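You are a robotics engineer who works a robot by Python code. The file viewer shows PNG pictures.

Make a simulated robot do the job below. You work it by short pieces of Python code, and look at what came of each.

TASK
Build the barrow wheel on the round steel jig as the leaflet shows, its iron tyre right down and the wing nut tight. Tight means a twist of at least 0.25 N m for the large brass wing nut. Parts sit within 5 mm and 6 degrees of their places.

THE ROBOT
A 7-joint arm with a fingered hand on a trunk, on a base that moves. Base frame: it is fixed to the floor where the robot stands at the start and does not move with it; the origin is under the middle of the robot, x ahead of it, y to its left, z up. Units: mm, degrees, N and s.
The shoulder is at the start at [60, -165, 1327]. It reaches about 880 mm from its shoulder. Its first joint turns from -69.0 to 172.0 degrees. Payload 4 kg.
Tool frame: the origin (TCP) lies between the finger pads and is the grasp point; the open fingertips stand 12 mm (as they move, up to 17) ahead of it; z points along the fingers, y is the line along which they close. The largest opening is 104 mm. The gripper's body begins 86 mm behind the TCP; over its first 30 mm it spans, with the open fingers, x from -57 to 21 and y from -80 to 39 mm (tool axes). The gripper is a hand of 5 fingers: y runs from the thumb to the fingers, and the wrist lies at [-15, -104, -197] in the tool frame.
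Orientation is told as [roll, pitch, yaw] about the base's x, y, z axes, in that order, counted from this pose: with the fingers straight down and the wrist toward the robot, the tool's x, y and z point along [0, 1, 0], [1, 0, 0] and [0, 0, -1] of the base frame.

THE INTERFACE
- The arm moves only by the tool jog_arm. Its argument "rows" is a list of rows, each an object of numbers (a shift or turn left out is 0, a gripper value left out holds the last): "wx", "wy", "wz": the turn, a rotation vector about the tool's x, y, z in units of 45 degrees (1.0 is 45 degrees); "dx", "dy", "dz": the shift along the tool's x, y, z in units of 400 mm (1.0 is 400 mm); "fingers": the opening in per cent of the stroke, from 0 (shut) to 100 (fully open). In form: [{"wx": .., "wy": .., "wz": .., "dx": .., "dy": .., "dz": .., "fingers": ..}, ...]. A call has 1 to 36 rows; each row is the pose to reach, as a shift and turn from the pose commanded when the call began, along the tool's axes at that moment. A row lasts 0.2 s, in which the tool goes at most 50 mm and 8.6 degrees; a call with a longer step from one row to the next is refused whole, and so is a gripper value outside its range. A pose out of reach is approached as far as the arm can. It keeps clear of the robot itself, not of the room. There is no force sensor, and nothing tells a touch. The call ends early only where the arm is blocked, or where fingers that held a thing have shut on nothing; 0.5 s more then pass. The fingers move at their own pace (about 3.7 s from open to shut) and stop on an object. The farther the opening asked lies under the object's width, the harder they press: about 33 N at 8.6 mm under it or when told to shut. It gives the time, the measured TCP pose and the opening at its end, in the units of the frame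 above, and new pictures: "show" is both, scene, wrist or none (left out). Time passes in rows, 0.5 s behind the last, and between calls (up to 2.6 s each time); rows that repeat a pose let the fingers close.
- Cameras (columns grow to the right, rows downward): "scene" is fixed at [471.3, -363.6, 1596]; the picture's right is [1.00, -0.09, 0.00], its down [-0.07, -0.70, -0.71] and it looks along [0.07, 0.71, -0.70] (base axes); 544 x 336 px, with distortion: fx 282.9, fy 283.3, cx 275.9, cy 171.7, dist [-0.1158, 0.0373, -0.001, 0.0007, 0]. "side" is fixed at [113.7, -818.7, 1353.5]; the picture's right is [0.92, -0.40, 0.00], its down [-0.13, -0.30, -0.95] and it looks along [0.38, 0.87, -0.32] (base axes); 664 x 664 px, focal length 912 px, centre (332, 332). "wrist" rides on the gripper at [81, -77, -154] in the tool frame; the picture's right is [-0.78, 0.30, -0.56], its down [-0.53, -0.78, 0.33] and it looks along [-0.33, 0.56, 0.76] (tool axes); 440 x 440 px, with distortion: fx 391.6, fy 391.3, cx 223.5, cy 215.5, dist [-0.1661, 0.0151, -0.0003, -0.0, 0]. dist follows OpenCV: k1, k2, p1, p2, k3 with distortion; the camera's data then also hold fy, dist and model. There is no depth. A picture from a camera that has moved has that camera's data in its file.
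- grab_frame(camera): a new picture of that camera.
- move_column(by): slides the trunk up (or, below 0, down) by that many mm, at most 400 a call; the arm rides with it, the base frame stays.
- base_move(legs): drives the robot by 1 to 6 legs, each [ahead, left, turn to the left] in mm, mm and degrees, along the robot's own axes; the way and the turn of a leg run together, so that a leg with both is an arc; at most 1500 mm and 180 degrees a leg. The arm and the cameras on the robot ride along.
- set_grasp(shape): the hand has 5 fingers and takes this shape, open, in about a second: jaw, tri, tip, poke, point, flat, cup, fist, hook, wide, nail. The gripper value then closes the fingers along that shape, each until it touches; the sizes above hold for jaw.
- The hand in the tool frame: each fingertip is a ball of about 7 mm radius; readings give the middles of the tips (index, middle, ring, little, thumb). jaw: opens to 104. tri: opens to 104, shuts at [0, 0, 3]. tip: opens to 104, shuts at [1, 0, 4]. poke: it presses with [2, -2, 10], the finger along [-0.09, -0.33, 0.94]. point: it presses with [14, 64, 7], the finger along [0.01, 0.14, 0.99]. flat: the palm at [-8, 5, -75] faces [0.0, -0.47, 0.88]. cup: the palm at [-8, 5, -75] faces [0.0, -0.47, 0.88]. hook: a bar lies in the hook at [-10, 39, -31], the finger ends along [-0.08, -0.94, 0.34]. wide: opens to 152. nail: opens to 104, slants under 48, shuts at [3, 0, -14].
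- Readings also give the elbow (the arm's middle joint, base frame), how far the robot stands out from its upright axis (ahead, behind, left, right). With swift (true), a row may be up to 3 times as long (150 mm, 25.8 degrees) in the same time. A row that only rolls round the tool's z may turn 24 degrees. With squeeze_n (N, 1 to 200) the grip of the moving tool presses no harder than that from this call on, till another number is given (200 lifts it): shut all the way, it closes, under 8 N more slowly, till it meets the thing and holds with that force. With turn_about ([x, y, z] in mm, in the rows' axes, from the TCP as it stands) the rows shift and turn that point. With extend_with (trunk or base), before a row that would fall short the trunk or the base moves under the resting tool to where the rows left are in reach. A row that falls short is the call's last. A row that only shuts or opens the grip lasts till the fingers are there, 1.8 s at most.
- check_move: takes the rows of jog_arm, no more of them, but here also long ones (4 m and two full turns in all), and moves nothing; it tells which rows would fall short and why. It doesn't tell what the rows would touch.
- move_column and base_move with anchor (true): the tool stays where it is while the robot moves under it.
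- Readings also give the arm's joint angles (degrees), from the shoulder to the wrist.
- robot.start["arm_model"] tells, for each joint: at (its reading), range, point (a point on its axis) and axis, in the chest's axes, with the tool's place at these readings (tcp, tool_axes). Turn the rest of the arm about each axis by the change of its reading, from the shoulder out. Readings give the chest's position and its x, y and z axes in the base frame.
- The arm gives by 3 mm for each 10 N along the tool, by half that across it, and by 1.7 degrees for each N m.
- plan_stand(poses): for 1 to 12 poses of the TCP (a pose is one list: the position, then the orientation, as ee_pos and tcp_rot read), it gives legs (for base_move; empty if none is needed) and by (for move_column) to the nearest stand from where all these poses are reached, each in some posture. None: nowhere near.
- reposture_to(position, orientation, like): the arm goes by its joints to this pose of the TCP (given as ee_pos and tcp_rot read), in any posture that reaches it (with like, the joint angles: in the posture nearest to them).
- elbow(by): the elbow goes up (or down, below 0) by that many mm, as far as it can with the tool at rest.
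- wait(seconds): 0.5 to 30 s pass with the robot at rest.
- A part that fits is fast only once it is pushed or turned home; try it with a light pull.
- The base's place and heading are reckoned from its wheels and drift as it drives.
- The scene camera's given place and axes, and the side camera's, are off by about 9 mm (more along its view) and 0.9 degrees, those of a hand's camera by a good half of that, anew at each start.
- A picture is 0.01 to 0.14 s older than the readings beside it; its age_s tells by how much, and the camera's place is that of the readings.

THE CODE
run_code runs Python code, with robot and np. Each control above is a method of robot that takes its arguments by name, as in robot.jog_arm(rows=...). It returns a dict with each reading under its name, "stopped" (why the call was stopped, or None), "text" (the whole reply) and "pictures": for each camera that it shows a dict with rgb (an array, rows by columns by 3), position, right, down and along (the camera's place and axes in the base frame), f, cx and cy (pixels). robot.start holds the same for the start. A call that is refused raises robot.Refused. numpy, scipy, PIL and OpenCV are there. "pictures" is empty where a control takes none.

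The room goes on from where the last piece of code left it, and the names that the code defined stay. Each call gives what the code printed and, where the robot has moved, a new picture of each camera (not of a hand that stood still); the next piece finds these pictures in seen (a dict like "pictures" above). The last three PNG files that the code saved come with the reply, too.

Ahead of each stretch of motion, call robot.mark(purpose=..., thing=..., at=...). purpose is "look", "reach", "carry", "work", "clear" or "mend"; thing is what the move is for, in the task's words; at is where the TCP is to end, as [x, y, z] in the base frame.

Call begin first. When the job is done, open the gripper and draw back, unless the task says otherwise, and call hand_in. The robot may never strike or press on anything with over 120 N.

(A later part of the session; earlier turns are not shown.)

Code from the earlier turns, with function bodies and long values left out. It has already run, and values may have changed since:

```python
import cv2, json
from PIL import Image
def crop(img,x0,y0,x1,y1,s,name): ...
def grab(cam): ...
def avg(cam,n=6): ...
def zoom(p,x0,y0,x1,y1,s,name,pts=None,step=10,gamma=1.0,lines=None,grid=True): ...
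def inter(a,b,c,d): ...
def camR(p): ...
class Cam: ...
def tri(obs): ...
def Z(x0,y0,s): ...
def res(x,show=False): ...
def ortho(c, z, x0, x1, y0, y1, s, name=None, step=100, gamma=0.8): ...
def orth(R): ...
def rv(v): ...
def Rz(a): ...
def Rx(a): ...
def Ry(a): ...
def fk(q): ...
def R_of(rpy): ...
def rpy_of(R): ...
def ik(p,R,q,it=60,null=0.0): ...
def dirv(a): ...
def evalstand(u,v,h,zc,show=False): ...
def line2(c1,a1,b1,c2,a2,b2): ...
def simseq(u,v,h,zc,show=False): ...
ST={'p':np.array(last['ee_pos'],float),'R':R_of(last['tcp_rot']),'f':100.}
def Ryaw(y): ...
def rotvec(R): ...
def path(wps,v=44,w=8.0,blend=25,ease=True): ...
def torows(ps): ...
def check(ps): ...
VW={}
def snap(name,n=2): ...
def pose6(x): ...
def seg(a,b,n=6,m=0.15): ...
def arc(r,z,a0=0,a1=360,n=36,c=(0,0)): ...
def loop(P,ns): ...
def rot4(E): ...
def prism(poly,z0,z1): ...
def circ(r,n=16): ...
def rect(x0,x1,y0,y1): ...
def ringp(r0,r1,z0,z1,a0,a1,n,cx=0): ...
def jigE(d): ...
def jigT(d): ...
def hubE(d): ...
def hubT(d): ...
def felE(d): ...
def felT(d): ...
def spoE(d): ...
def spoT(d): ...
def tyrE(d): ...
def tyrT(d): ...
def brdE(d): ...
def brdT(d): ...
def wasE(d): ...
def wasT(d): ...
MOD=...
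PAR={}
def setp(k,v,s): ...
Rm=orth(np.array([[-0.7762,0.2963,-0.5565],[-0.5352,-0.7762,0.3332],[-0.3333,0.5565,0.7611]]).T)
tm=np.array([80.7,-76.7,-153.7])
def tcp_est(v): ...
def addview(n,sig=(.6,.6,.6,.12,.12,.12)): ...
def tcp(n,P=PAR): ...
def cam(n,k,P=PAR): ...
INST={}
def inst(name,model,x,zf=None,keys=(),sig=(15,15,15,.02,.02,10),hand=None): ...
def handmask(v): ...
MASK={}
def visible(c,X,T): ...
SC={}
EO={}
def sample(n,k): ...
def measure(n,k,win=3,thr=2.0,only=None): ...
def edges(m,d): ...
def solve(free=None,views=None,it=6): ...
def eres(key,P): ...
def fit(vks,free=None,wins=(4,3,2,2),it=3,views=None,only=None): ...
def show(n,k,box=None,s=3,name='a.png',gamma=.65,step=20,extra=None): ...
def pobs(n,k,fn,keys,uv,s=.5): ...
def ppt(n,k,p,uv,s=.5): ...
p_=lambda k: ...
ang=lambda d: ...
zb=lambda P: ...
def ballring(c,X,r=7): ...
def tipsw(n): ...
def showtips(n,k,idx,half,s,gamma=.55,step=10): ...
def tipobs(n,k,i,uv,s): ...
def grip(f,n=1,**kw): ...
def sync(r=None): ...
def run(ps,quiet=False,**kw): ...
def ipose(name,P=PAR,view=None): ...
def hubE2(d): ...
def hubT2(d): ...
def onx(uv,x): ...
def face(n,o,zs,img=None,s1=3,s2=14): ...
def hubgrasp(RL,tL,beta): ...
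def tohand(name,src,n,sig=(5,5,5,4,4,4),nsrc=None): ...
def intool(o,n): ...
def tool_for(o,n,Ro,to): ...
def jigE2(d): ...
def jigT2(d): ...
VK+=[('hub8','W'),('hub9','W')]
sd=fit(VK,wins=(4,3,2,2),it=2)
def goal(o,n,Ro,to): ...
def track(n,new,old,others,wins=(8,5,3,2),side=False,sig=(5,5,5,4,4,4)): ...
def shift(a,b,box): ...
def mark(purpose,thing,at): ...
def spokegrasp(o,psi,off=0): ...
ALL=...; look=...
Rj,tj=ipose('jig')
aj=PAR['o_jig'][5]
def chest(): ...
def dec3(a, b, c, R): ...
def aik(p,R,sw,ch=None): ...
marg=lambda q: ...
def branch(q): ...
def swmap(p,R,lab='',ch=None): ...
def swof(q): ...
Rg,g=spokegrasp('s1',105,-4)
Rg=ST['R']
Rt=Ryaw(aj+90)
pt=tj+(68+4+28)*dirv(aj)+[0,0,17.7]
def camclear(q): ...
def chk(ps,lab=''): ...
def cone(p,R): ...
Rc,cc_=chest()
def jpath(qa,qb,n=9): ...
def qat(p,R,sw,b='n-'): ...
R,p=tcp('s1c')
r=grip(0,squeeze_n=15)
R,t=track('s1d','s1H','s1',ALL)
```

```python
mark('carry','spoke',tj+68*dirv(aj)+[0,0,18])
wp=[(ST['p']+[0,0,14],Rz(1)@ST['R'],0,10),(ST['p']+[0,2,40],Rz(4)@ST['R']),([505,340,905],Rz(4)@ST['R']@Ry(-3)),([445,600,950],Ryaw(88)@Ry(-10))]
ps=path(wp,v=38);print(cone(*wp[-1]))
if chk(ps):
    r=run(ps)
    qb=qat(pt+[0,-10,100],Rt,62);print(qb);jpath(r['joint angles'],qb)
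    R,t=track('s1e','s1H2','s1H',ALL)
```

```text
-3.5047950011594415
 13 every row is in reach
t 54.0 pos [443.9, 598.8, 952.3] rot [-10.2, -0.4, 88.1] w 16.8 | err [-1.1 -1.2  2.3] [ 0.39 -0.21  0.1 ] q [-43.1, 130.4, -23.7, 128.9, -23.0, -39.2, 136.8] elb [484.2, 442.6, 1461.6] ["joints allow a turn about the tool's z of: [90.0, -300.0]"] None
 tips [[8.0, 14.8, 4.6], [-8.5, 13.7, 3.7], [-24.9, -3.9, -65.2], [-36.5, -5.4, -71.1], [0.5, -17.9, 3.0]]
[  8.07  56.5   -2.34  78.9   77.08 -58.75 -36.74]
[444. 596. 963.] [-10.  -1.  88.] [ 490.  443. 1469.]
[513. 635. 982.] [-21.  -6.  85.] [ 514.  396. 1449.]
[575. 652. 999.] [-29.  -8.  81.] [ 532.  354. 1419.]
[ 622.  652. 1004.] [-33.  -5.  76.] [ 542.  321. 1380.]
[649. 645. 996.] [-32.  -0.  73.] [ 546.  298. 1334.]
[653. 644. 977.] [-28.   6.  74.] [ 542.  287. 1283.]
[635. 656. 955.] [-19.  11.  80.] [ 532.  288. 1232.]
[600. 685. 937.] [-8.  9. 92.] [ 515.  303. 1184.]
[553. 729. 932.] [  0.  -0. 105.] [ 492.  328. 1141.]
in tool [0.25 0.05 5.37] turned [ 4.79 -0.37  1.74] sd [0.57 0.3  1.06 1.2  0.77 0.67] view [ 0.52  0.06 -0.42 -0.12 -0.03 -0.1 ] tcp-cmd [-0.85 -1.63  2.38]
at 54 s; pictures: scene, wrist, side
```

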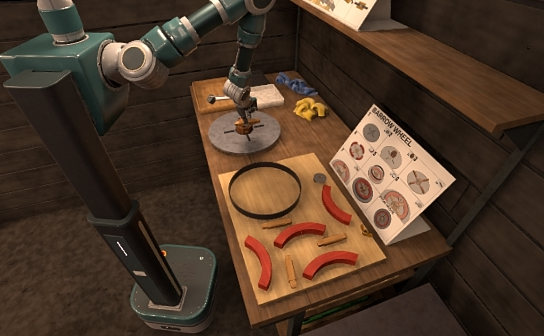

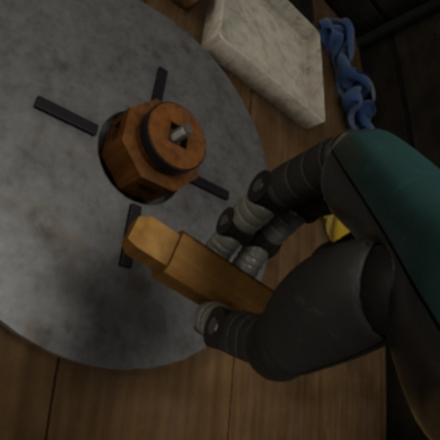

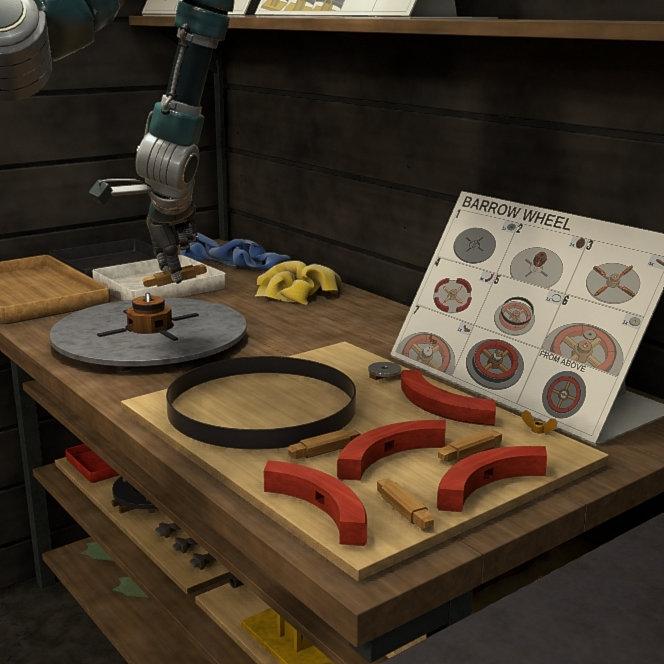

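```python
pq=pt+[5,-5,65];qb=qat(pq,Rt,62)
r=robot.reposture_to(position=[float(a) for a in pq],orientation=[float(a) for a in rpy_of(Rt)],like=[float(a) for a in qb]);last=r;print(r['text'])
ST['p'],ST['R']=pq.copy(),Rt.copy()
def spoE2(d):
    L,lb,w,h,c,tw,th,tt,lt=d;E=[];te=th-(tw-tt)*TV[0]
    for sy in (1,-1):
        E+=[seg([-lb,sy*(w-c),h],[lb,sy*(w-c),h],18,.04),seg([-lb,sy*w,h-c],[lb,sy*w,h-c],18,.04),seg([-lb,sy*w,-h+c],[lb,sy*w,-h+c],18,.04)]
        for sx in (1,-1):
            for sz in (1,-1): E+=[seg([sx*lb,sy*tw,sz*th],[sx*(L-lt),sy*tw,sz*th],4,.2),seg([sx*(L-lt),sy*tw,sz*th],[sx*L,sy*tt,sz*te],2,.3)]
            E+=[seg([sx*lb,sy*w,-h+c],[sx*lb,sy*w,h-c],2,.3)]
    for sx in (1,-1):
        E+=[seg([sx*L,-tt,te],[sx*L,tt,te],4,.2),seg([sx*L,-tt,-te],[sx*L,tt,-te],4,.2),seg([sx*lb,-w+c,h],[sx*lb,w-c,h],4,.2),seg([sx*lb,-tw,th],[sx*lb,tw,th],4,.2)]
    for sy in (1,-1): E+=[seg([-lb,sy*(w-c),-h],[lb,sy*(w-c),-h],10,.04)]
    return np.vstack(E)
TV=[1.0];MOD['spo']=(spoE2,spoT)
def handmask(v):
    m=np.zeros((440,440),np.uint8);c=Cam(v['W'],Rm,tm).moved(PAR['M']);tips=np.array(v['r']['fingertips']);uv=c.proj(tips)
    cv2.fillPoly(m,[np.int32([[440,160],[378,122],[340,124],[318,150],[316,190],[325,225],[308,245],[275,275],[252,315],[290,375],[390,350],[405,410],[430,440],[440,440]])],1)
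    def hull(pts,rs):
        Q=np.vstack([np.array(p)+circ(r) for p,r in zip(pts,rs)]);cv2.fillConvexPoly(m,cv2.convexHull(Q.astype(np.int32)),1)
    for i,b in enumerate([[335,160],[345,185],[350,205],[360,225]]):
        if tips[i,2]<-35: continue
        k=c.proj([tips[i,0]+1,np.interp(tips[i,1],[7,31,59],[22,38,44]),-38]);hull([uv[i],k],[15,24]);hull([k,b],[24,32])
    y=tips[4,1];k=c.proj([0,np.interp(y,[-59,-44,-31,-6],[-54,-49,-39,-21]),-20]);k2=c.proj([0,np.interp(y,[-59,-6],[-50,-38]),-52]);hull([uv[4],k],[18,26]);hull([k,k2],[26,38]);hull([k2,[340,300]],[42,62])
    return m
PAR['tyr'][:]=[131,134,28]
SC['s1e','W']=list(ALL);VK.append(('s1e','W'));MASK['s1e','W']=[[[115,210],[160,205],[280,285],[240,330],[115,260]]]
for k in list(EO):
    if k[:2] not in VK or k[2] not in SC[k[:2]]: del EO[k]
sd=fit(VK,wins=(2.5,2,1.5),it=2)
for k in ['spo','tyr','M','o_jig','o_hubJ','o_brd']: print(k,PAR[k],sd[k])
R,t=track('s1f','s1H3','s1H2',ALL,sig=(1,1,1,2,2,2));print(intool('s1H3','s1f')[0])
Image.fromarray(np.hstack([show('s1f','W',(0,100,300,400),2.5,None),show('s1f','S',(130,240,255,365),6,None)])).save('a.png')
```

```text
Traceback (most recent call last):
  File "code50", line 3, in <module>
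    r=robot.reposture_to(position=[float(a) for a in pq],orientation=[float(a) for a in rpy_of(Rt)],like=[float(a) for a in qb]);last=r;print(r['text'])
Refused: it found no way there; nothing moved
at 54 s; pictures: scene, wrist, side
```

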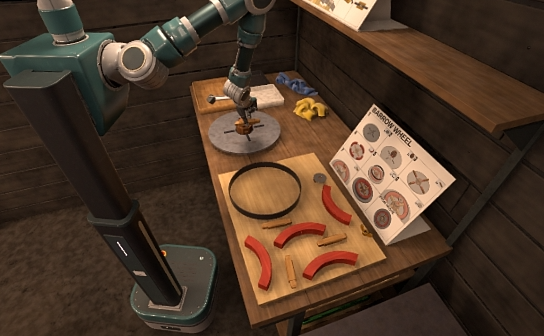

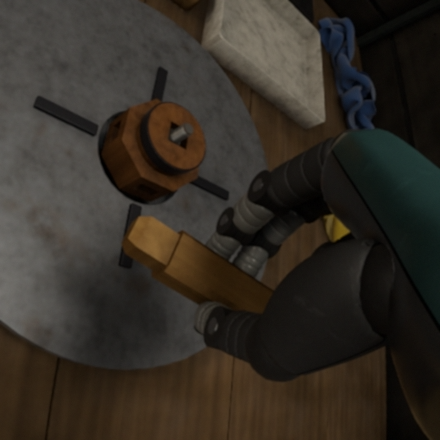

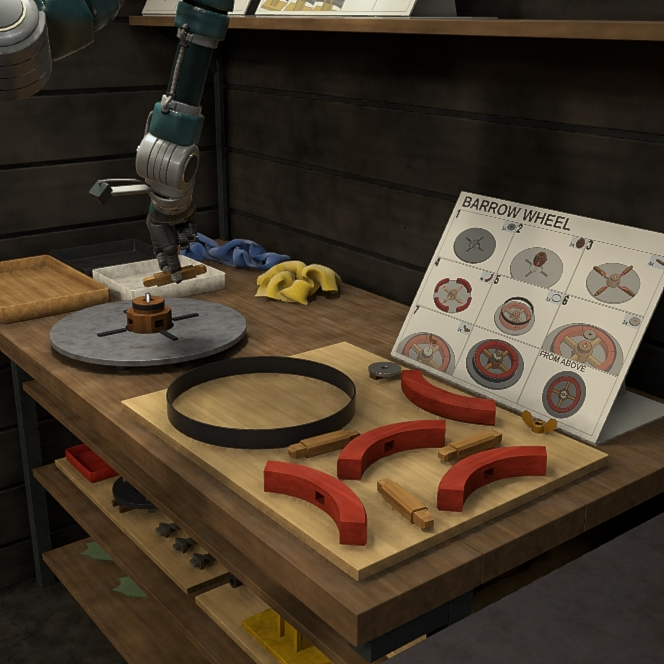

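```python
print(swof(last['joint angles']))
chk(path([(pt+[0,-20,45],Rt),(pt,Rt),(pt-32*dirv(aj),Rt)]),'direct')
for dy in (0,20,35,50):
    p=ST['p']+[0,dy,-5];print(dy,cone(p,ST['R']),[[q.round().astype(int).tolist()[:3] for q in aik(p,ST['R'],sw)[0] if q[5]<0 and marg(q)>-10] for sw in (150,140,130,125,120,115,110,100,80)])
    chk(path([(p,ST['R'])])+[(p,ST['R'],0)]*10+[(p+(pt+[0,-20,45]-p)*t,rv(rotvec(Rt@ST['R'].T)*t)@ST['R'],0) for t in np.linspace(0,1,6)[1:]]+[(pt,Rt,0)],str(dy))
```

```text
164.08189384247828
direct 7 every row is in reach
0 -3.2269391416892184 [[[-37, 119, -22]], [[-29, 111, -25], [151, 69, 155]], [[-14, 103, -34], [166, 77, 146]], [[0, 100, -45]], [[25, 97, -68]], [[62, 97, -102]], [[92, 99, -129]], [[119, 105, -150], [-61, 75, 30]], [[-42, 59, 22]]]
0 17 every row is in reach
20 -0.35962392340046734 [[[-41, 121, -17]], [[-36, 113, -16]], [[-27, 104, -19]], [[-20, 100, -24], [160, 80, 156]], [[-5, 97, -36], [175, 83, 144]], [[34, 94, -72]], [[92, 95, -128]], [[-52, 78, 22]], [[-36, 61, 16]]]
20 18 every row is in reach
35 1.8032041105580525 [[[-44, 123, -13]], [[-40, 114, -11]], [[-35, 106, -11]], [[-32, 102, -11]], [[-26, 97, -14]], [[-9, 93, -29], [171, 87, 151]], [[94, 92, -129]], [[-42, 80, 12]], [[-31, 63, 12]]]
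35 19 every row is in reach
50 3.970670400965758 [[[-46, 124, -10]], [[-44, 116, -7]], [[-42, 107, -3]], [[-41, 103, -1]], [[-41, 99, 1]], [[-44, 95, 6]], [[80, 89, -115]], [[-28, 82, -2]], [[-25, 65, 7]]]
50 19 every row is in reach
at 54 s; pictures: scene, wrist, side
```

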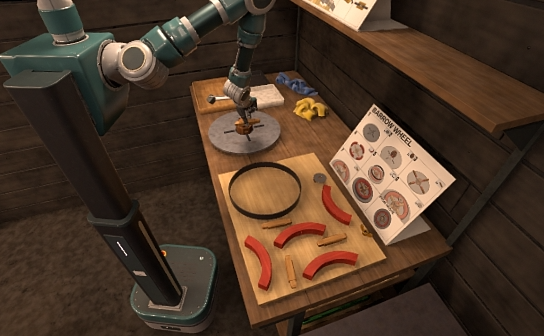

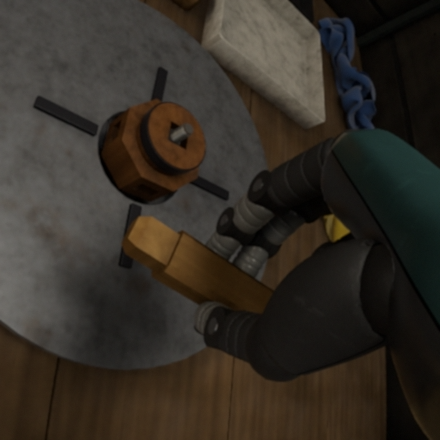

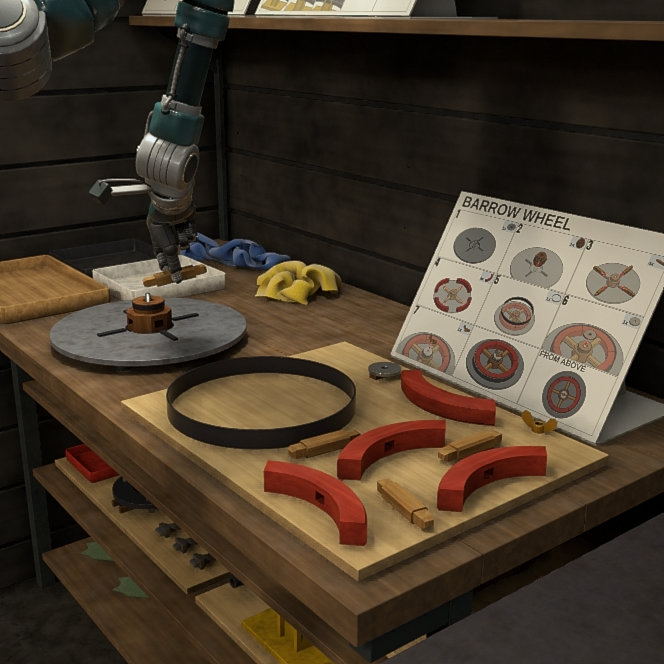

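```python
def spoE2(d):
    L,lb,w,h,c,tw,th,tt,lt=d;E=[];te=th-(tw-tt)*TV[0]
    for sy in (1,-1):
        E+=[seg([-lb,sy*(w-c),h],[lb,sy*(w-c),h],18,.04),seg([-lb,sy*w,h-c],[lb,sy*w,h-c],18,.04),seg([-lb,sy*w,-h+c],[lb,sy*w,-h+c],18,.04)]
        for sx in (1,-1):
            for sz in (1,-1): E+=[seg([sx*lb,sy*tw,sz*th],[sx*(L-lt),sy*tw,sz*th],4,.2),seg([sx*(L-lt),sy*tw,sz*th],[sx*L,sy*tt,sz*te],2,.3)]
            E+=[seg([sx*lb,sy*w,-h+c],[sx*lb,sy*w,h-c],2,.3)]
    for sx in (1,-1):
        E+=[seg([sx*L,-tt,te],[sx*L,tt,te],4,.2),seg([sx*L,-tt,-te],[sx*L,tt,-te],4,.2),seg([sx*lb,-w+c,h],[sx*lb,w-c,h],4,.2),seg([sx*lb,-tw,th],[sx*lb,tw,th],4,.2)]
    for sy in (1,-1): E+=[seg([-lb,sy*(w-c),-h],[lb,sy*(w-c),-h],10,.04)]
    return np.vstack(E)
TV=[1.0];MOD['spo']=(spoE2,spoT)
def handmask(v):
    m=np.zeros((440,440),np.uint8);c=Cam(v['W'],Rm,tm).moved(PAR['M']);tips=np.array(v['r']['fingertips']);uv=c.proj(tips)
    cv2.fillPoly(m,[np.int32([[440,160],[378,122],[340,124],[318,150],[316,190],[325,225],[308,245],[275,275],[252,315],[290,375],[390,350],[405,410],[430,440],[440,440]])],1)
    def hull(pts,rs):
        Q=np.vstack([np.array(p)+circ(r) for p,r in zip(pts,rs)]);cv2.fillConvexPoly(m,cv2.convexHull(Q.astype(np.int32)),1)
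    for i,b in enumerate([[335,160],[345,185],[350,205],[360,225]]):
        if tips[i,2]<-35: continue
        k=c.proj([tips[i,0]+1,np.interp(tips[i,1],[7,31,59],[22,38,44]),-38]);hull([uv[i],k],[15,24]);hull([k,b],[24,32])
    y=tips[4,1];k=c.proj([0,np.interp(y,[-59,-44,-31,-6],[-54,-49,-39,-21]),-20]);k2=c.proj([0,np.interp(y,[-59,-6],[-50,-38]),-52]);hull([uv[4],k],[18,26]);hull([k,k2],[26,38]);hull([k2,[340,300]],[42,62])
    return m
ph=tj+97*dirv(aj)+[0,0,14+4.5+5]
ps=path([(ph+[5,-20,40],Rt),(ph,Rt,0,18)],v=30,w=6)
if chk(ps):
    r=run(ps)
    PAR['tyr'][:]=[131,134,28]
    SC['s1e','W']=list(ALL);VK.append(('s1e','W'));MASK['s1e','W']=[[[115,210],[160,205],[280,285],[240,330],[115,260]]]
    for k in list(EO):
        if k[:2] not in VK or k[2] not in SC[k[:2]]: del EO[k]
    sd=fit(VK,wins=(2.5,2,1.5),it=2)
    for k in ['spo','tyr','M','o_jig','o_hubJ','o_brd']: print(k,PAR[k],sd[k])
    R,t=track('s1f','s1H3','s1H2',ALL,sig=(1,1,1,2,2,2));print(intool('s1H3','s1f')[0])
    Image.fromarray(np.hstack([show('s1f','W',(0,100,300,400),2.5,None),show('s1f','S',(130,240,255,365),6,None)])).save('a.png')
```

```text
9 every row is in reach
t 58.1 pos [515.6, 748.7, 851.3] rot [-0.1, -0.2, 105.0] w 16.8 | err [-1.83  0.14  2.18] [ 0.22 -0.04 -0.07] q [16.5, 59.9, -29.5, 74.5, 84.6, -40.1, -34.4] elb [494.5, 349.7, 1151.1] ["joints allow a turn about the tool's z of: [190.0, -70.0]"] None
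 tips [[8.0, 14.8, 4.6], [-8.5, 13.7, 3.7], [-24.9, -3.9, -65.2], [-36.5, -5.4, -71.1], [0.5, -17.9, 3.0]]
spo [51.87 32.1  11.05  8.81  2.97  8.16  5.83  5.83  5.32] [0.12 0.11 0.03 0.04 0.04 0.04 0.07 0.11 0.31]
tyr [131.17 133.77  27.1 ] [0.17 0.17 0.1 ]
M [-2.84  0.98  5.01 -0.61  0.44  0.06] [0.36 0.45 0.44 0.05 0.05 0.06]
o_jig [423.66 723.33 825.25   0.01  -0.    15.1 ] [0.5  0.62 0.31 0.02 0.02 0.08]
o_hubJ [ 0.05 -0.36 14.13  0.12 -0.14  0.21] [0.22 0.26 0.38 0.21 0.2  0.4 ]
o_brd [467.35 -82.37 815.12  -0.03   0.01  15.82] [0.71 0.74 0.33 0.02 0.02 0.07]
in tool [ 0.05 -0.68  4.62] turned [-2.29  0.9  -1.23] sd [0.31 0.24 0.6  0.91 0.46 0.48] view [ 0.26 -0.25 -0.62  0.17  0.04  0.06] tcp-cmd [-0.85  0.04  1.29]
[[-1.    0.01 -0.05]
 [ 0.01  1.    0.01]
 [ 0.05  0.01 -1.  ]]
at 58 s; pictures: scene, wrist, side, a.png
```

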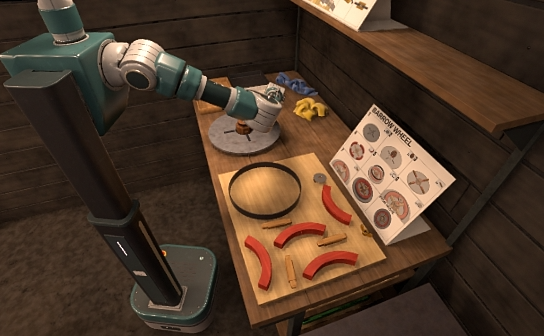

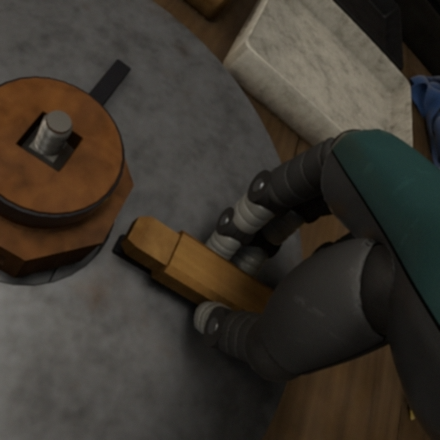

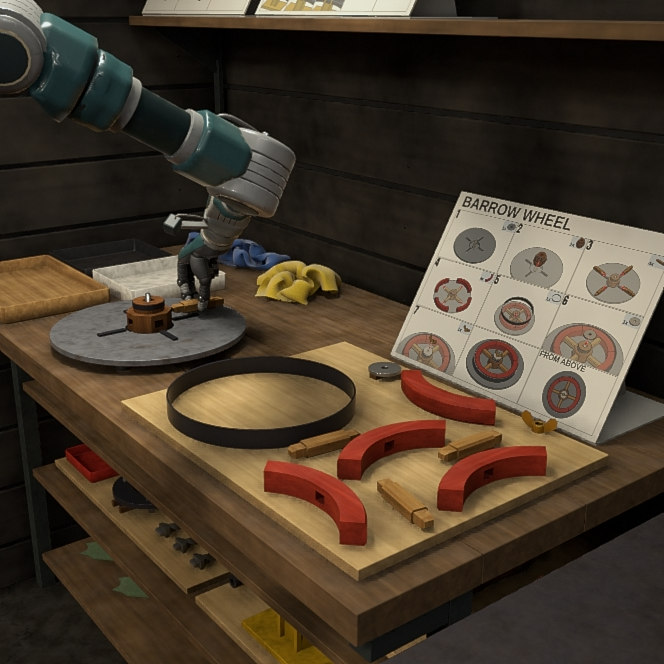

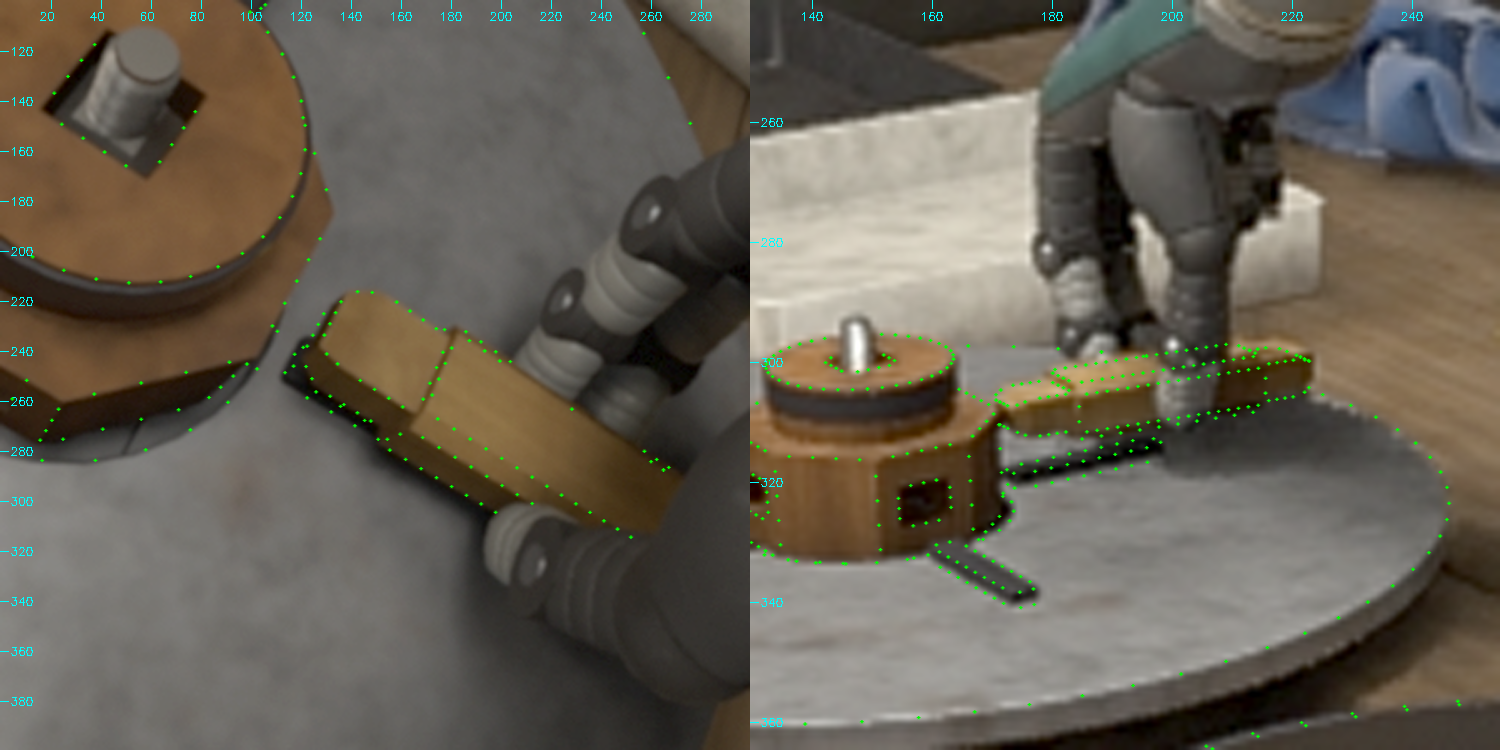

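```python
Rj,tj=ipose('jig');aj=PAR['o_jig'][5]
def slot(o,n,a,pr=True):
    R,t=ipose(o,PAR,n);Q=Rz(aj+a);Rl=Q.T@R;Ro=Q@(np.eye(3) if Rl[0,0]>0 else Rz(180));tl=Q.T@(t-tj)
    tip=tl-52*Rl[:,0]*np.sign(Rl[0,0])
    if pr: print('slot pos',tl,'tip',tip,'rot',Q.T@rotvec(R@Ro.T))
    return Ro,tl
sd=fit([('s1f','W'),('s1f','S')],free=['o_s1H3','v_s1f'],wins=(2,2,1.5),only=['s1H3']);print(sd,intool('s1H3','s1f'))
Ro,tl=slot('s1H3','s1f',0)
pa,Ra=goal('s1H3','s1f',Ro,tj+91*dirv(aj)+[0,0,14]);print(pa-ST['p'],rpy_of(Ra))
r=run(path([(pa+2*dirv(aj),Ra,0,6),(pa,Ra,0,4)],blend=2))
def tr2(n,new,old,sig=(1.5,.7,.7,1.5,1.5,1.5),wins=(5,3,2),side=True):
    v=snap(n);addview(n);tohand(new,old,n,sig);SC[n,'W']=SC[n,'S']=SC[n,'C']=[new]+list(ALL);fr=['o_'+new,'v_'+n]
    sd=fit([(n,'W')],free=fr,wins=wins)
    if side: sd=fit([(n,'W'),(n,'S')],free=fr,wins=(2,1.5),only=[new])
    print('in tool',intool(new,n)[1],'turned',PAR['o_'+new][3:],'sd',sd['o_'+new],'view',PAR['v_'+n],'tcp-cmd',tcp(n)[1]-v['cp'])
def both(n,wb=(0,100,300,400),sb=(110,250,235,375),name='a.png',gamma=.6):
    a=show(n,'W',wb,750/(wb[3]-wb[1]),None,gamma=gamma);b=show(n,'S',sb,750/(sb[3]-sb[1]),None,gamma=gamma);h=min(len(a),len(b));Image.fromarray(np.hstack([a[:h],b[:h]])).save(name)
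tr2('s1g','s1H4','s1H3');Ro,tl=slot('s1H4','s1g',0);both('s1g')
```

```text
{'o_s1H3': array([0.17, 0.12, 0.27, 0.28, 0.44, 0.23]), 'v_s1f': array([0.05, 0.17, 0.21, 0.06, 0.08, 0.07])} (array([[-1.  , -0.  , -0.03],
       [-0.  ,  1.  ,  0.01],
       [ 0.03,  0.01, -1.  ]]), array([-0.19, -0.84,  4.15]))
slot pos [96.49 -0.68 21.18] tip [44.52 -0.56 22.73] rot [-0.19  1.71 -0.13]
[-5.6  -0.82 -7.18] [ -1.71  -0.19 105.2 ]
t 59.0 pos [511.6, 747.2, 843.4] rot [-2.0, -0.5, 105.0] w 16.1 | err [-0.23 -0.54  1.46] [ 0.37 -0.2  -0.2 ] q [15.3, 59.9, -30.2, 76.1, 81.3, -37.5, -31.9] elb [494.4, 343.7, 1149.0] ["joints allow a turn about the tool's z of: [190.0, -80.0]"] None
 tips [[9.0, 13.7, 3.9], [-8.5, 13.7, 3.7], [-24.9, -3.9, -65.2], [-36.5, -5.4, -71.1], [0.5, -17.9, 3.0]]
in tool [-0.45 -0.6   4.19] turned [ 0.5  -0.34  0.62] sd [0.17 0.13 0.24 0.32 0.49 0.24] view [ 0.34 -0.15  0.19  0.07  0.09  0.09] tcp-cmd [-0.29 -0.7   1.42]
slot pos [91.62 -0.57 13.93] tip [39.62 -0.99 14.33] rot [0.41 0.44 0.47]
at 59 s; pictures: scene, wrist, side, a.png
```

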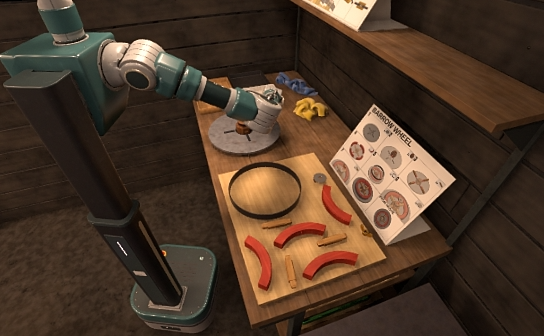

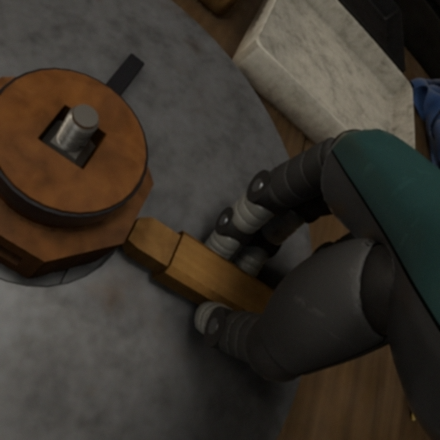

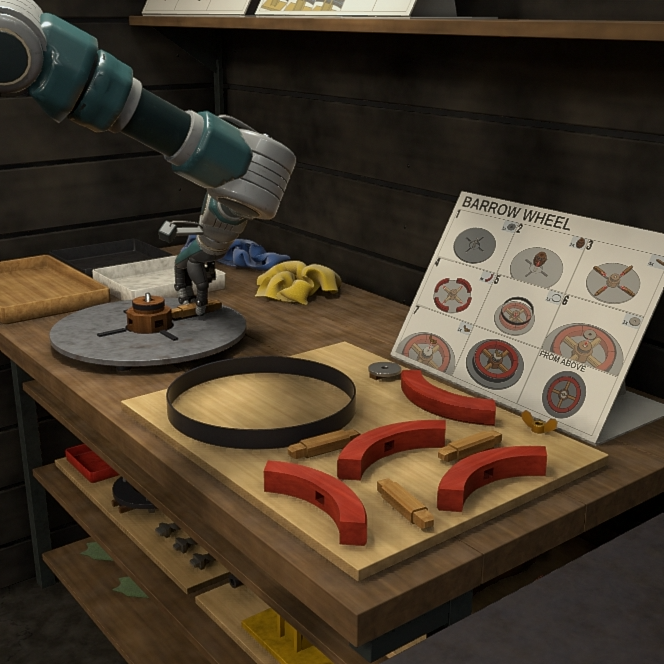

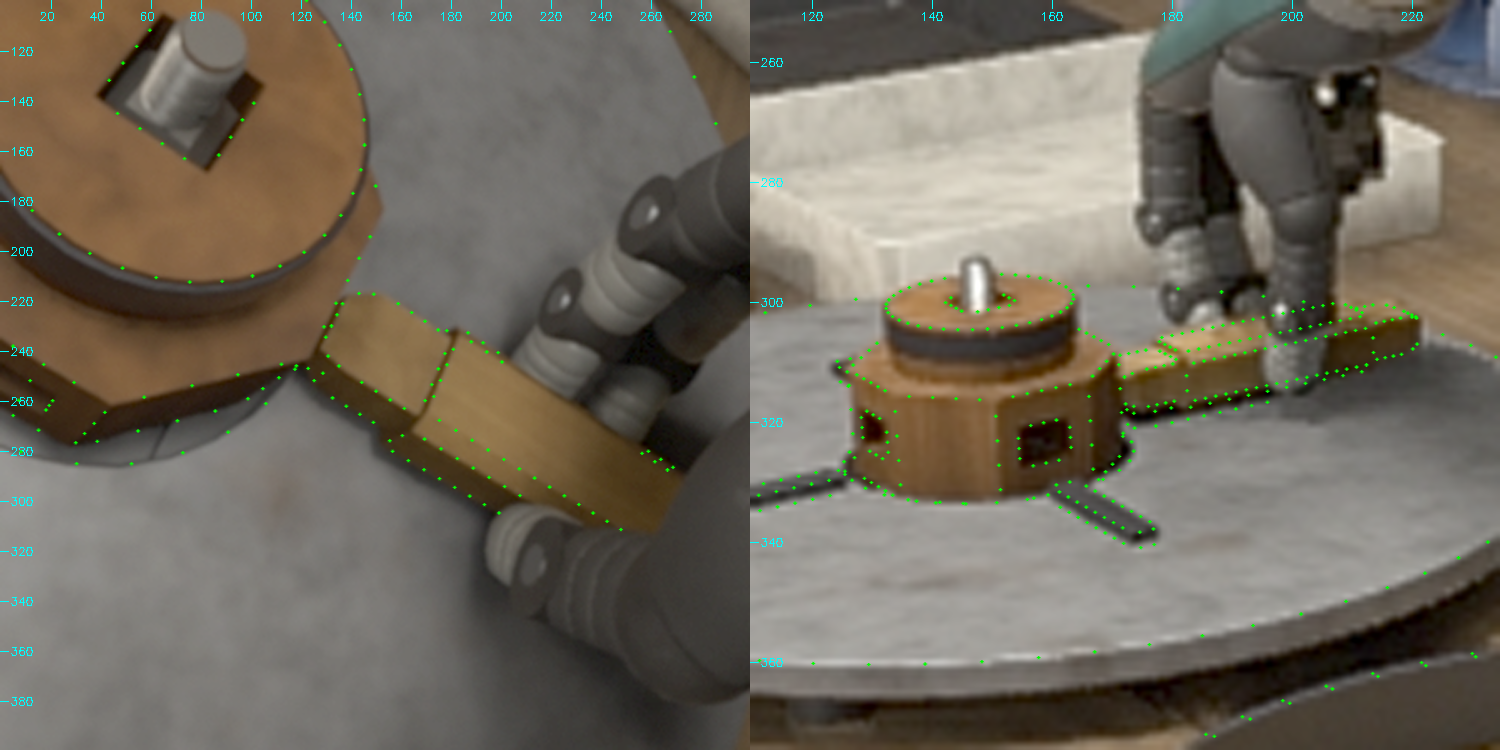

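```python
pa,Ra=goal('s1H4','s1g',Ro,tj+88*dirv(aj)+[0,0,14]);pb=pa-20.5*dirv(aj)
mark('work','spoke',pb)
r=run(path([(pa,Ra,0,4),(pb,Ra,0,4)],blend=1))
tr2('s1h','s1H5','s1H4',sig=(4,.7,.7,1.5,1.5,1.5),wins=(8,5,3,2));Ro,tl=slot('s1H5','s1h',0);both('s1h')
print('jig shift',shift(VW['s1g']['S'],VW['s1h']['S'],(45,300,120,372)))
```

```text
t 60.7 pos [488.9, 742.6, 844.2] rot [-2.2, 0.1, 105.0] w 16.0 | err [0.54 0.57 2.2 ] [ 0.12 -0.02  0.27] q [13.7, 60.7, -31.2, 81.2, 75.4, -36.5, -24.2] elb [496.6, 340.0, 1150.2] ["joints allow a turn about the tool's z of: [210.0, -100.0]"] None
 tips [[9.0, 13.7, 3.9], [-8.5, 13.7, 3.7], [-24.9, -3.9, -65.2], [-36.5, -5.4, -71.1], [0.5, -17.9, 3.0]]
in tool [-0.23 -0.58  4.03] turned [ 0.31 -0.36  0.78] sd [0.17 0.57 0.24 0.44 0.62 0.39] view [ 0.46 -1.23  0.16  0.21 -0.09  0.12] tcp-cmd [ 0.94 -0.73  1.41]
slot pos [68.46 -0.33 14.14] tip [16.47 -1.49 14.4 ] rot [0.11 0.29 1.27]
jig shift (array([-0.01,  0.01]), 1.0)
at 61 s; pictures: scene, wrist, side, a.png
```

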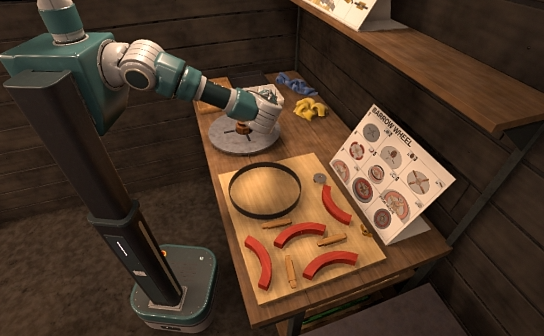

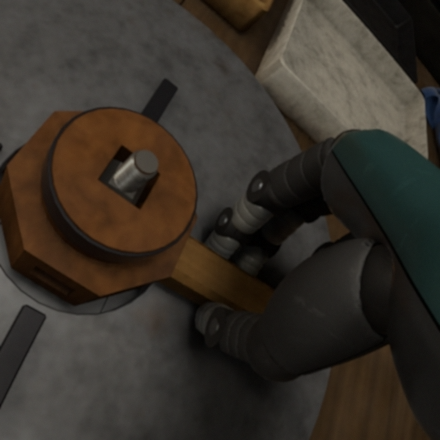

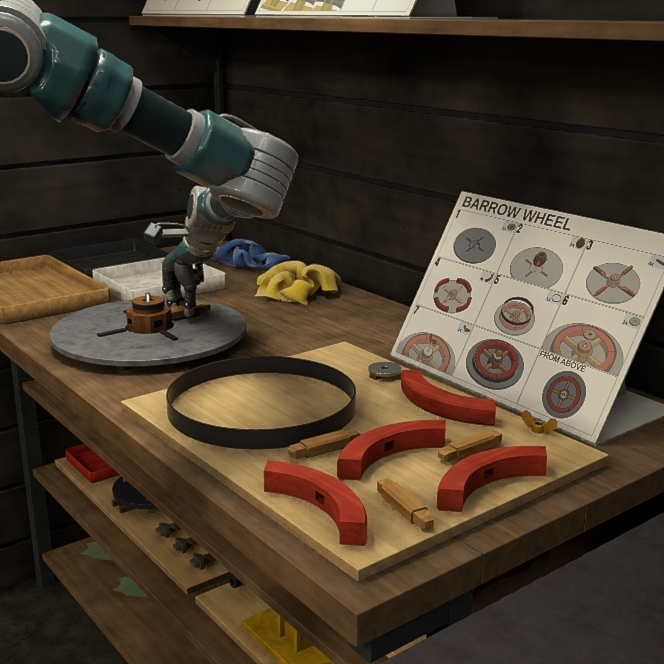

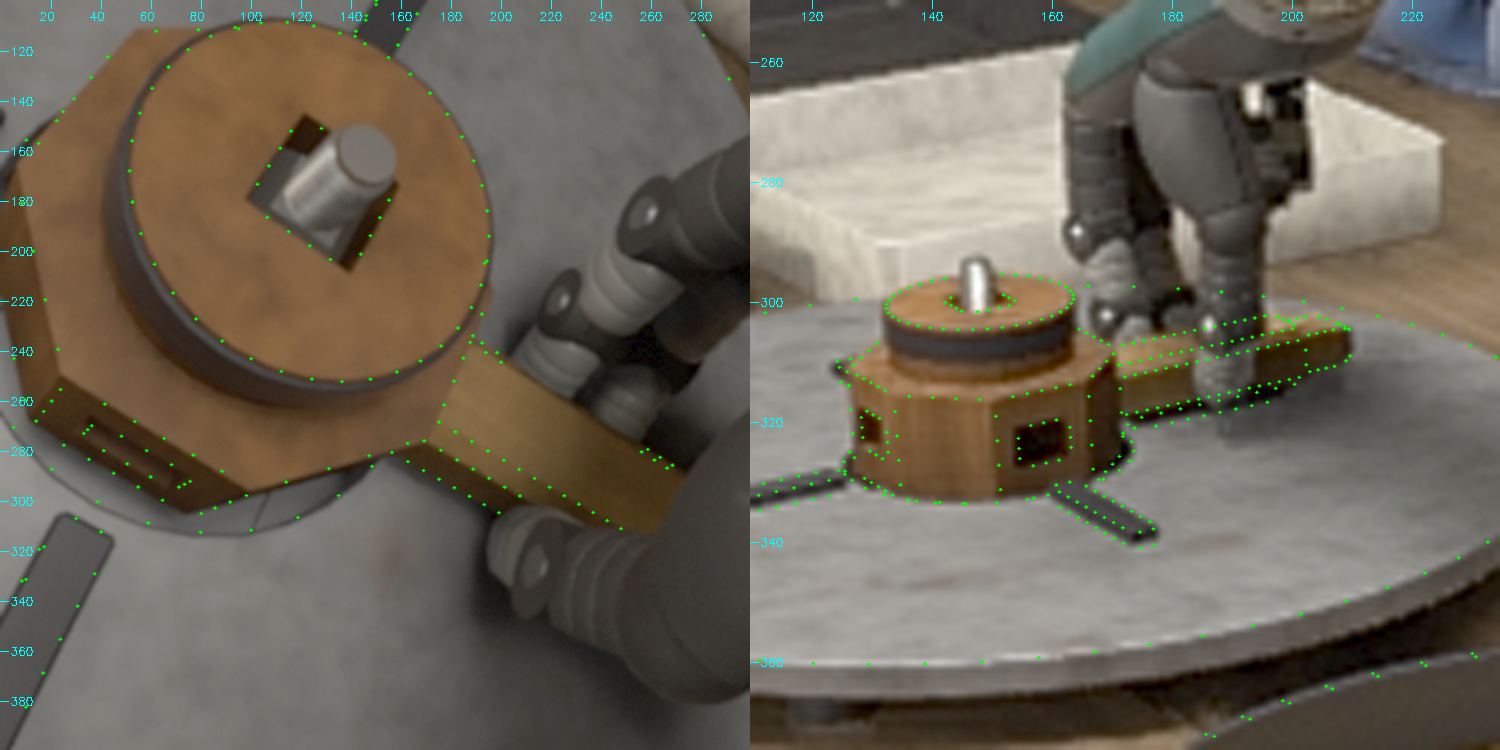

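```python
p0=ST['p'].copy()
r=run([(p0-1.5*dirv(aj),ST['R'],0),(p0-3*dirv(aj),ST['R'],0)])
tr2('s1i','s1H6','s1H5',sig=(4,.7,.7,1.5,1.5,1.5));Ro,tl=slot('s1H6','s1i',0)
print('jig shift',shift(VW['s1g']['S'],VW['s1i']['S'],(45,300,120,372)),'spoke end',shift(VW['s1h']['S'],VW['s1i']['S'],(197,298,215,316)))
r=run([(p0,ST['R'],0),(p0+2.5*dirv(aj),ST['R'],0)])
tr2('s1j','s1H7','s1H6',sig=(4,.7,.7,1.5,1.5,1.5));Ro,tl=slot('s1H7','s1j',0)
print('jig shift',shift(VW['s1g']['S'],VW['s1j']['S'],(45,300,120,372)),'spoke end',shift(VW['s1h']['S'],VW['s1j']['S'],(197,298,215,316)))
Image.fromarray(np.hstack([zoom(VW[n]['W'],150,215,250,335,5,None,gamma=.55) for n in('s1h','s1i','s1j')])).save('a.png')
```

```text
t 61.4 pos [487.3, 742.7, 842.8] rot [-2.2, 0.1, 104.9] w 16.1 | err [1.84 1.46 0.8 ] [ 0.12 -0.02  0.17] q [13.5, 60.9, -31.3, 81.8, 74.8, -36.4, -23.2] elb [498.7, 341.0, 1150.8] ["joints allow a turn about the tool's z of: [220.0, -110.0]"] None
 tips [[9.0, 13.7, 3.9], [-8.5, 13.7, 3.7], [-24.9, -3.9, -65.2], [-36.5, -5.4, -71.1], [0.5, -17.9, 3.0]]
in tool [-0.02 -0.99  3.34] turned [ 0.23  0.72 -0.56] sd [0.18 0.56 0.26 0.48 0.63 0.42] view [ 1.69 -0.64  0.06  0.22 -0.01 -0.07] tcp-cmd [2.66 0.04 0.77]
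slot pos [67.06 -0.45 14.18] tip [15.07 -0.77 14.75] rot [-0.51  0.63  0.36]
jig shift (array([0.  , 0.01]), 1.0) spoke end (array([-0.57,  0.27]), 0.99)
t 62.2 pos [489.7, 743.8, 842.5] rot [-2.0, 0.0, 105.2] w 16.1 | err [-1.07  1.12  0.5 ] [0.17 0.2  0.47] q [14.1, 60.6, -31.2, 80.6, 76.2, -36.9, -25.1] elb [496.2, 344.0, 1149.3] ["joints allow a turn about the tool's z of: [210.0, -100.0]"] None
 tips [[9.0, 13.7, 3.9], [-9.7, 13.7, 4.0], [-24.9, -3.9, -65.2], [-36.5, -5.4, -71.1], [0.5, -17.9, 3.0]]
in tool [-0.05 -1.01  3.54] turned [-0.21 -0.3  -0.41] sd [0.18 0.25 0.25 0.39 0.58 0.34] view [ 1.22 -1.05  0.22  0.08 -0.05 -0.06] tcp-cmd [0.38 0.03 1.16]
slot pos [70.4   0.12 14.37] tip [18.41 -0.13 14.87] rot [-0.27  0.55  0.27]
jig shift (array([-0.01,  0.01]), 1.0) spoke end (array([ 0.64, -0.16]), 0.995)
at 62 s; pictures: scene, wrist, side, a.png
```

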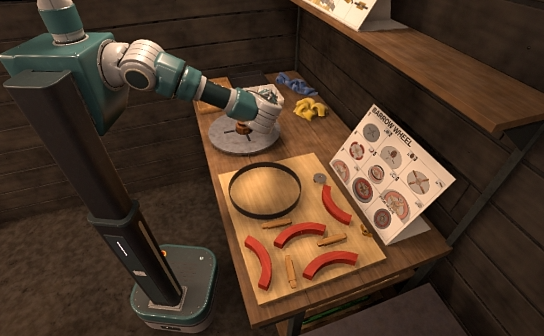

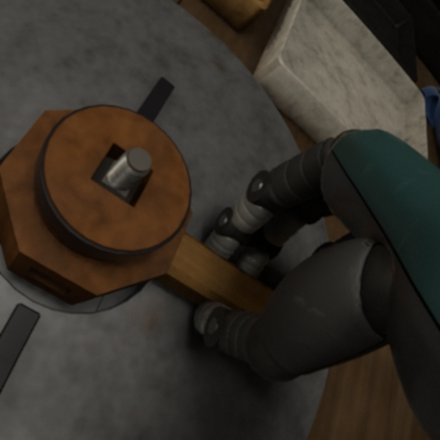

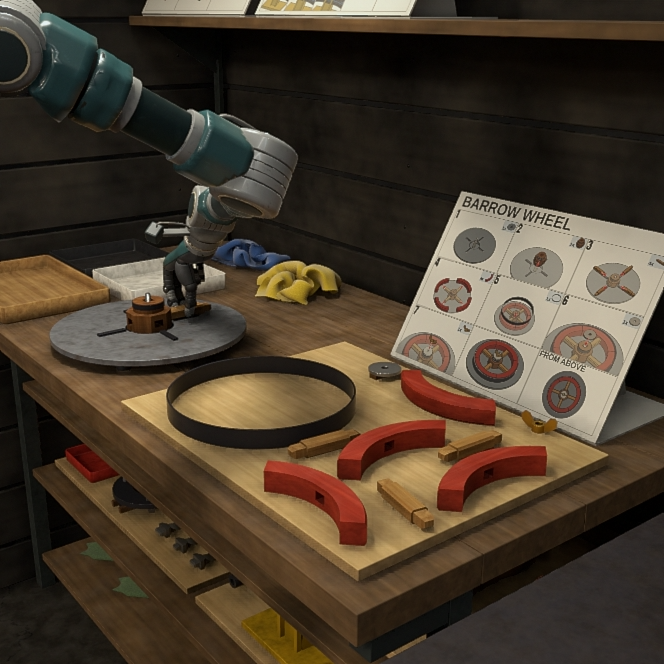

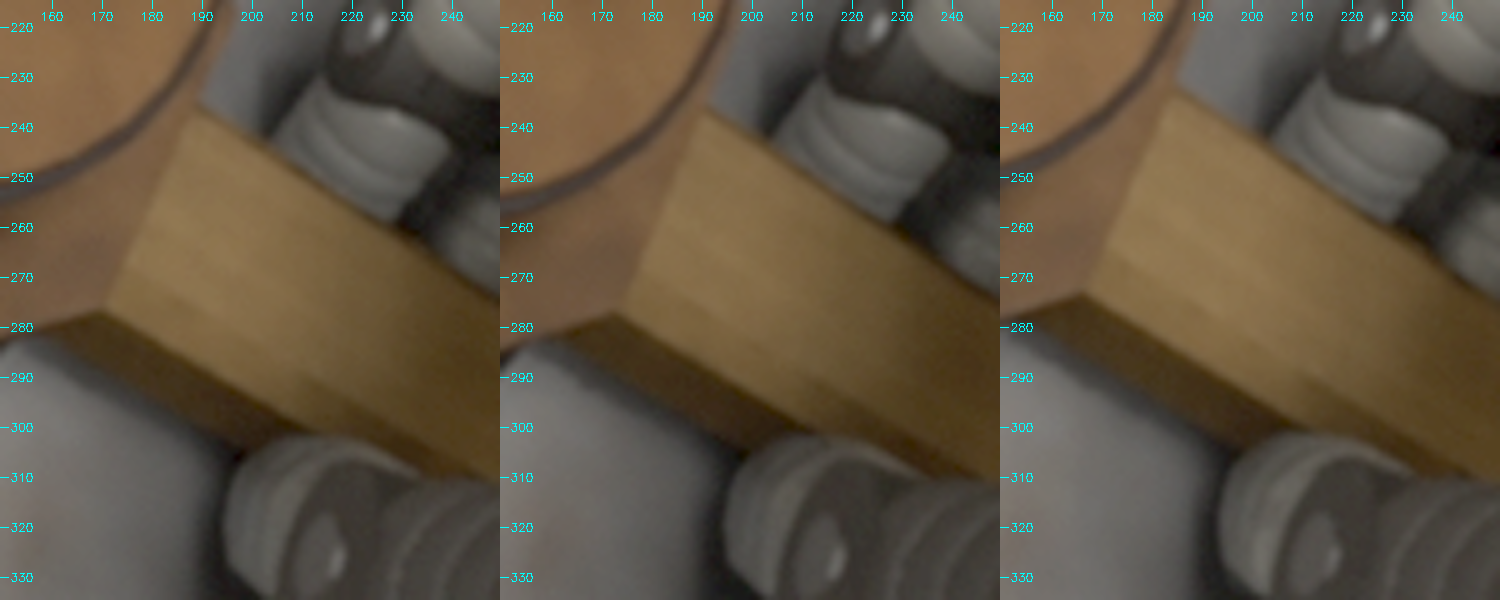

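```python
r=run([(p0-d*dirv(aj),ST['R'],0) for d in (0,2.5,4.5)])
tr2('s1k','s1H8','s1H7',sig=(4,.7,.7,1.5,1.5,1.5));Ro,tl=slot('s1H8','s1k',0)
print('jig shift',shift(VW['s1g']['S'],VW['s1k']['S'],(45,300,120,372)),'spoke end',shift(VW['s1h']['S'],VW['s1k']['S'],(197,298,215,316)),'hub',shift(VW['s1g']['S'],VW['s1k']['S'],(126,305,160,330)))
print('in wrist: hub',shift(VW['s1i']['W'],VW['s1k']['W'],(60,150,170,290)),'spoke',shift(VW['s1i']['W'],VW['s1k']['W'],(190,255,235,295)))
```

```text
t 63.0 pos [486.5, 743.3, 844.0] rot [-2.2, 0.0, 104.9] w 16.1 | err [2.48 2.45 2.  ] [0.22 0.01 0.17] q [13.4, 60.9, -31.3, 82.0, 74.5, -36.3, -22.9] elb [497.3, 340.1, 1148.5] ["joints allow a turn about the tool's z of: [220.0, -130.0]"] None
 tips [[9.0, 13.7, 3.9], [-9.7, 13.7, 4.0], [-24.9, -3.9, -65.2], [-36.5, -5.4, -71.1], [-1.2, -17.7, 2.4]]
in tool [-0.11 -0.76  3.6 ] turned [-0.14 -0.47  0.06] sd [0.18 0.53 0.25 0.47 0.66 0.42] view [ 1.17 -0.78 -0.61  0.11 -0.06  0.01] tcp-cmd [3.67 0.25 1.37]
slot pos [66.7  -0.28 14.52] tip [14.7  -0.44 14.72] rot [0.21 0.22 0.17]
jig shift (array([-0.,  0.]), 1.0) spoke end (array([-0.63,  0.26]), 0.988) hub (array([-0.37,  0.05]), 0.987)
in wrist: hub (array([1.59, 1.01]), 0.994) spoke (array([0.08, 0.02]), 0.997)
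at 63 s; pictures: scene, wrist, side
```

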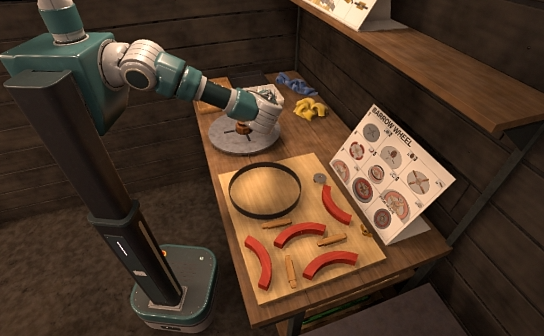

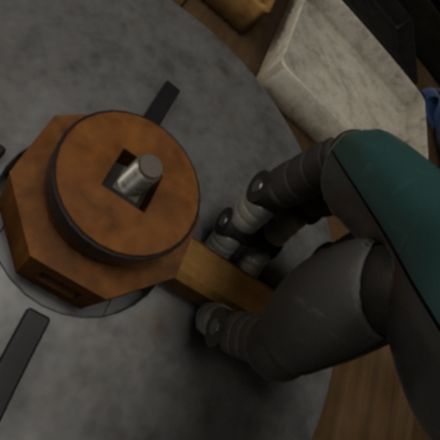

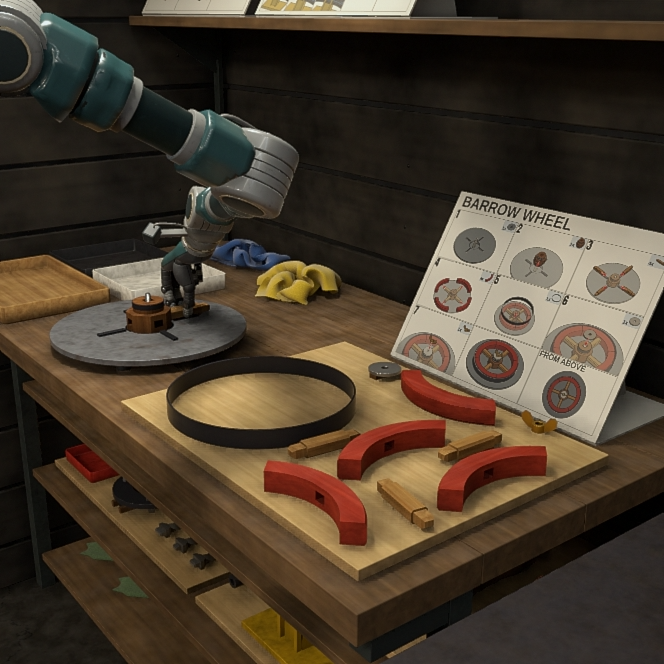

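```python
def swrange(p,R):
    ok=[]
    for sw in range(-30,125,5):
        q=[q for q in aik(p,R,sw)[0] if branch(q)=='n-']
        if q and marg(q[0])>3 and camclear(q[0])>82: ok.append(sw)
    return (min(ok),max(ok)) if ok else None
def posture(ps):
    rs=[swrange(p,R) for p,R,f in ps];print('sw now',round(swof(last['joint angles'])),rs[::max(1,len(rs)//9)],rs[-1]);return all(rs)
def go(ps,**kw):
    a=posture(ps);b=chk(ps)
    if not(a and b): raise SystemExit('not moved')
    return run(ps,**kw)
def placed(name,model,a,x):
    inst(name,model,[*(Rz(a)@np.array(x)),0,0,a],sig=(1.5,1.5,.3,.3,.3,2),keys=['o_jig']);INST[name]['par']='jig';ALL.append(name)
mark('clear','spoke',p0+[0,0,60])
r=run([(p0-1*dirv(aj),ST['R'],0),(p0-1*dirv(aj),ST['R'],38)])
placed('S0','spo',0,[68,0,14])
Rg,g=spokegrasp('s4',5,4)
mark('reach','spoke',g)
r=go(path([(ST['p']+[5,0,55],ST['R']),([600,400,915],Ryaw(50)),(g+[0,30,70],Rg),(g+[0,0,30],Rg)],blend=[25,100,30]))
look('s4a');print(intool('s4','s4a'),PAR['o_s4']);show('s4a','W',(40,120,340,420),3,'a.png');
```

```text
t 64.8 pos [486.7, 742.1, 842.9] rot [-2.1, 0.1, 105.0] w 39.1 | err [-0.7   0.34  0.9 ] [0.1  0.08 0.27] q [13.6, 60.7, -31.3, 81.5, 75.0, -36.5, -23.7] elb [496.5, 343.7, 1150.7] ["joints allow a turn about the tool's z of: [220.0, -110.0]"] None
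 tips [[9.0, 26.2, 4.3], [-8.8, 26.5, 3.7], [-25.2, -6.3, -56.3], [-36.6, -8.1, -62.0], [0.1, -29.2, 3.1]]
sw now 82 [(15, 120), (15, 120), (10, 105), (5, 90), (5, 85), (5, 80), (10, 75), (10, 75), (10, 75), (10, 80)] (10, 80)
 20 every row is in reach
t 71.7 pos [563.3, 14.4, 854.8] rot [0.2, -0.2, 5.4] w 39.1 | err [-1.06  1.63 -2.83] [ 0.22 -0.18  0.37] q [-22.9, 0.7, 119.7, 90.0, 44.1, -73.2, -41.6] elb [204.9, 183.5, 1006.3] ["joints allow a turn about the tool's z of: [190.0, -150.0]"] None
 tips [[9.0, 26.2, 4.3], [-8.8, 26.5, 3.7], [-25.5, -7.1, -55.8], [-36.6, -8.1, -62.0], [0.1, -29.2, 3.1]]
view [-0.39  0.12  0.61 -0.05 -0.06 -0.13] tcp-cmd [-1.33  1.83 -2.71] M [-3.19  1.28  4.4  -0.57  0.48  0.03]
(array([[-1., -0.,  0.],
       [-0.,  1.,  0.],
       [-0.,  0., -1.]]), array([-7.09,  1.46, 30.96])) [565.22   7.76   0.    -0.    -0.   -84.84]
at 72 s; pictures: scene, wrist, side, a.png
```

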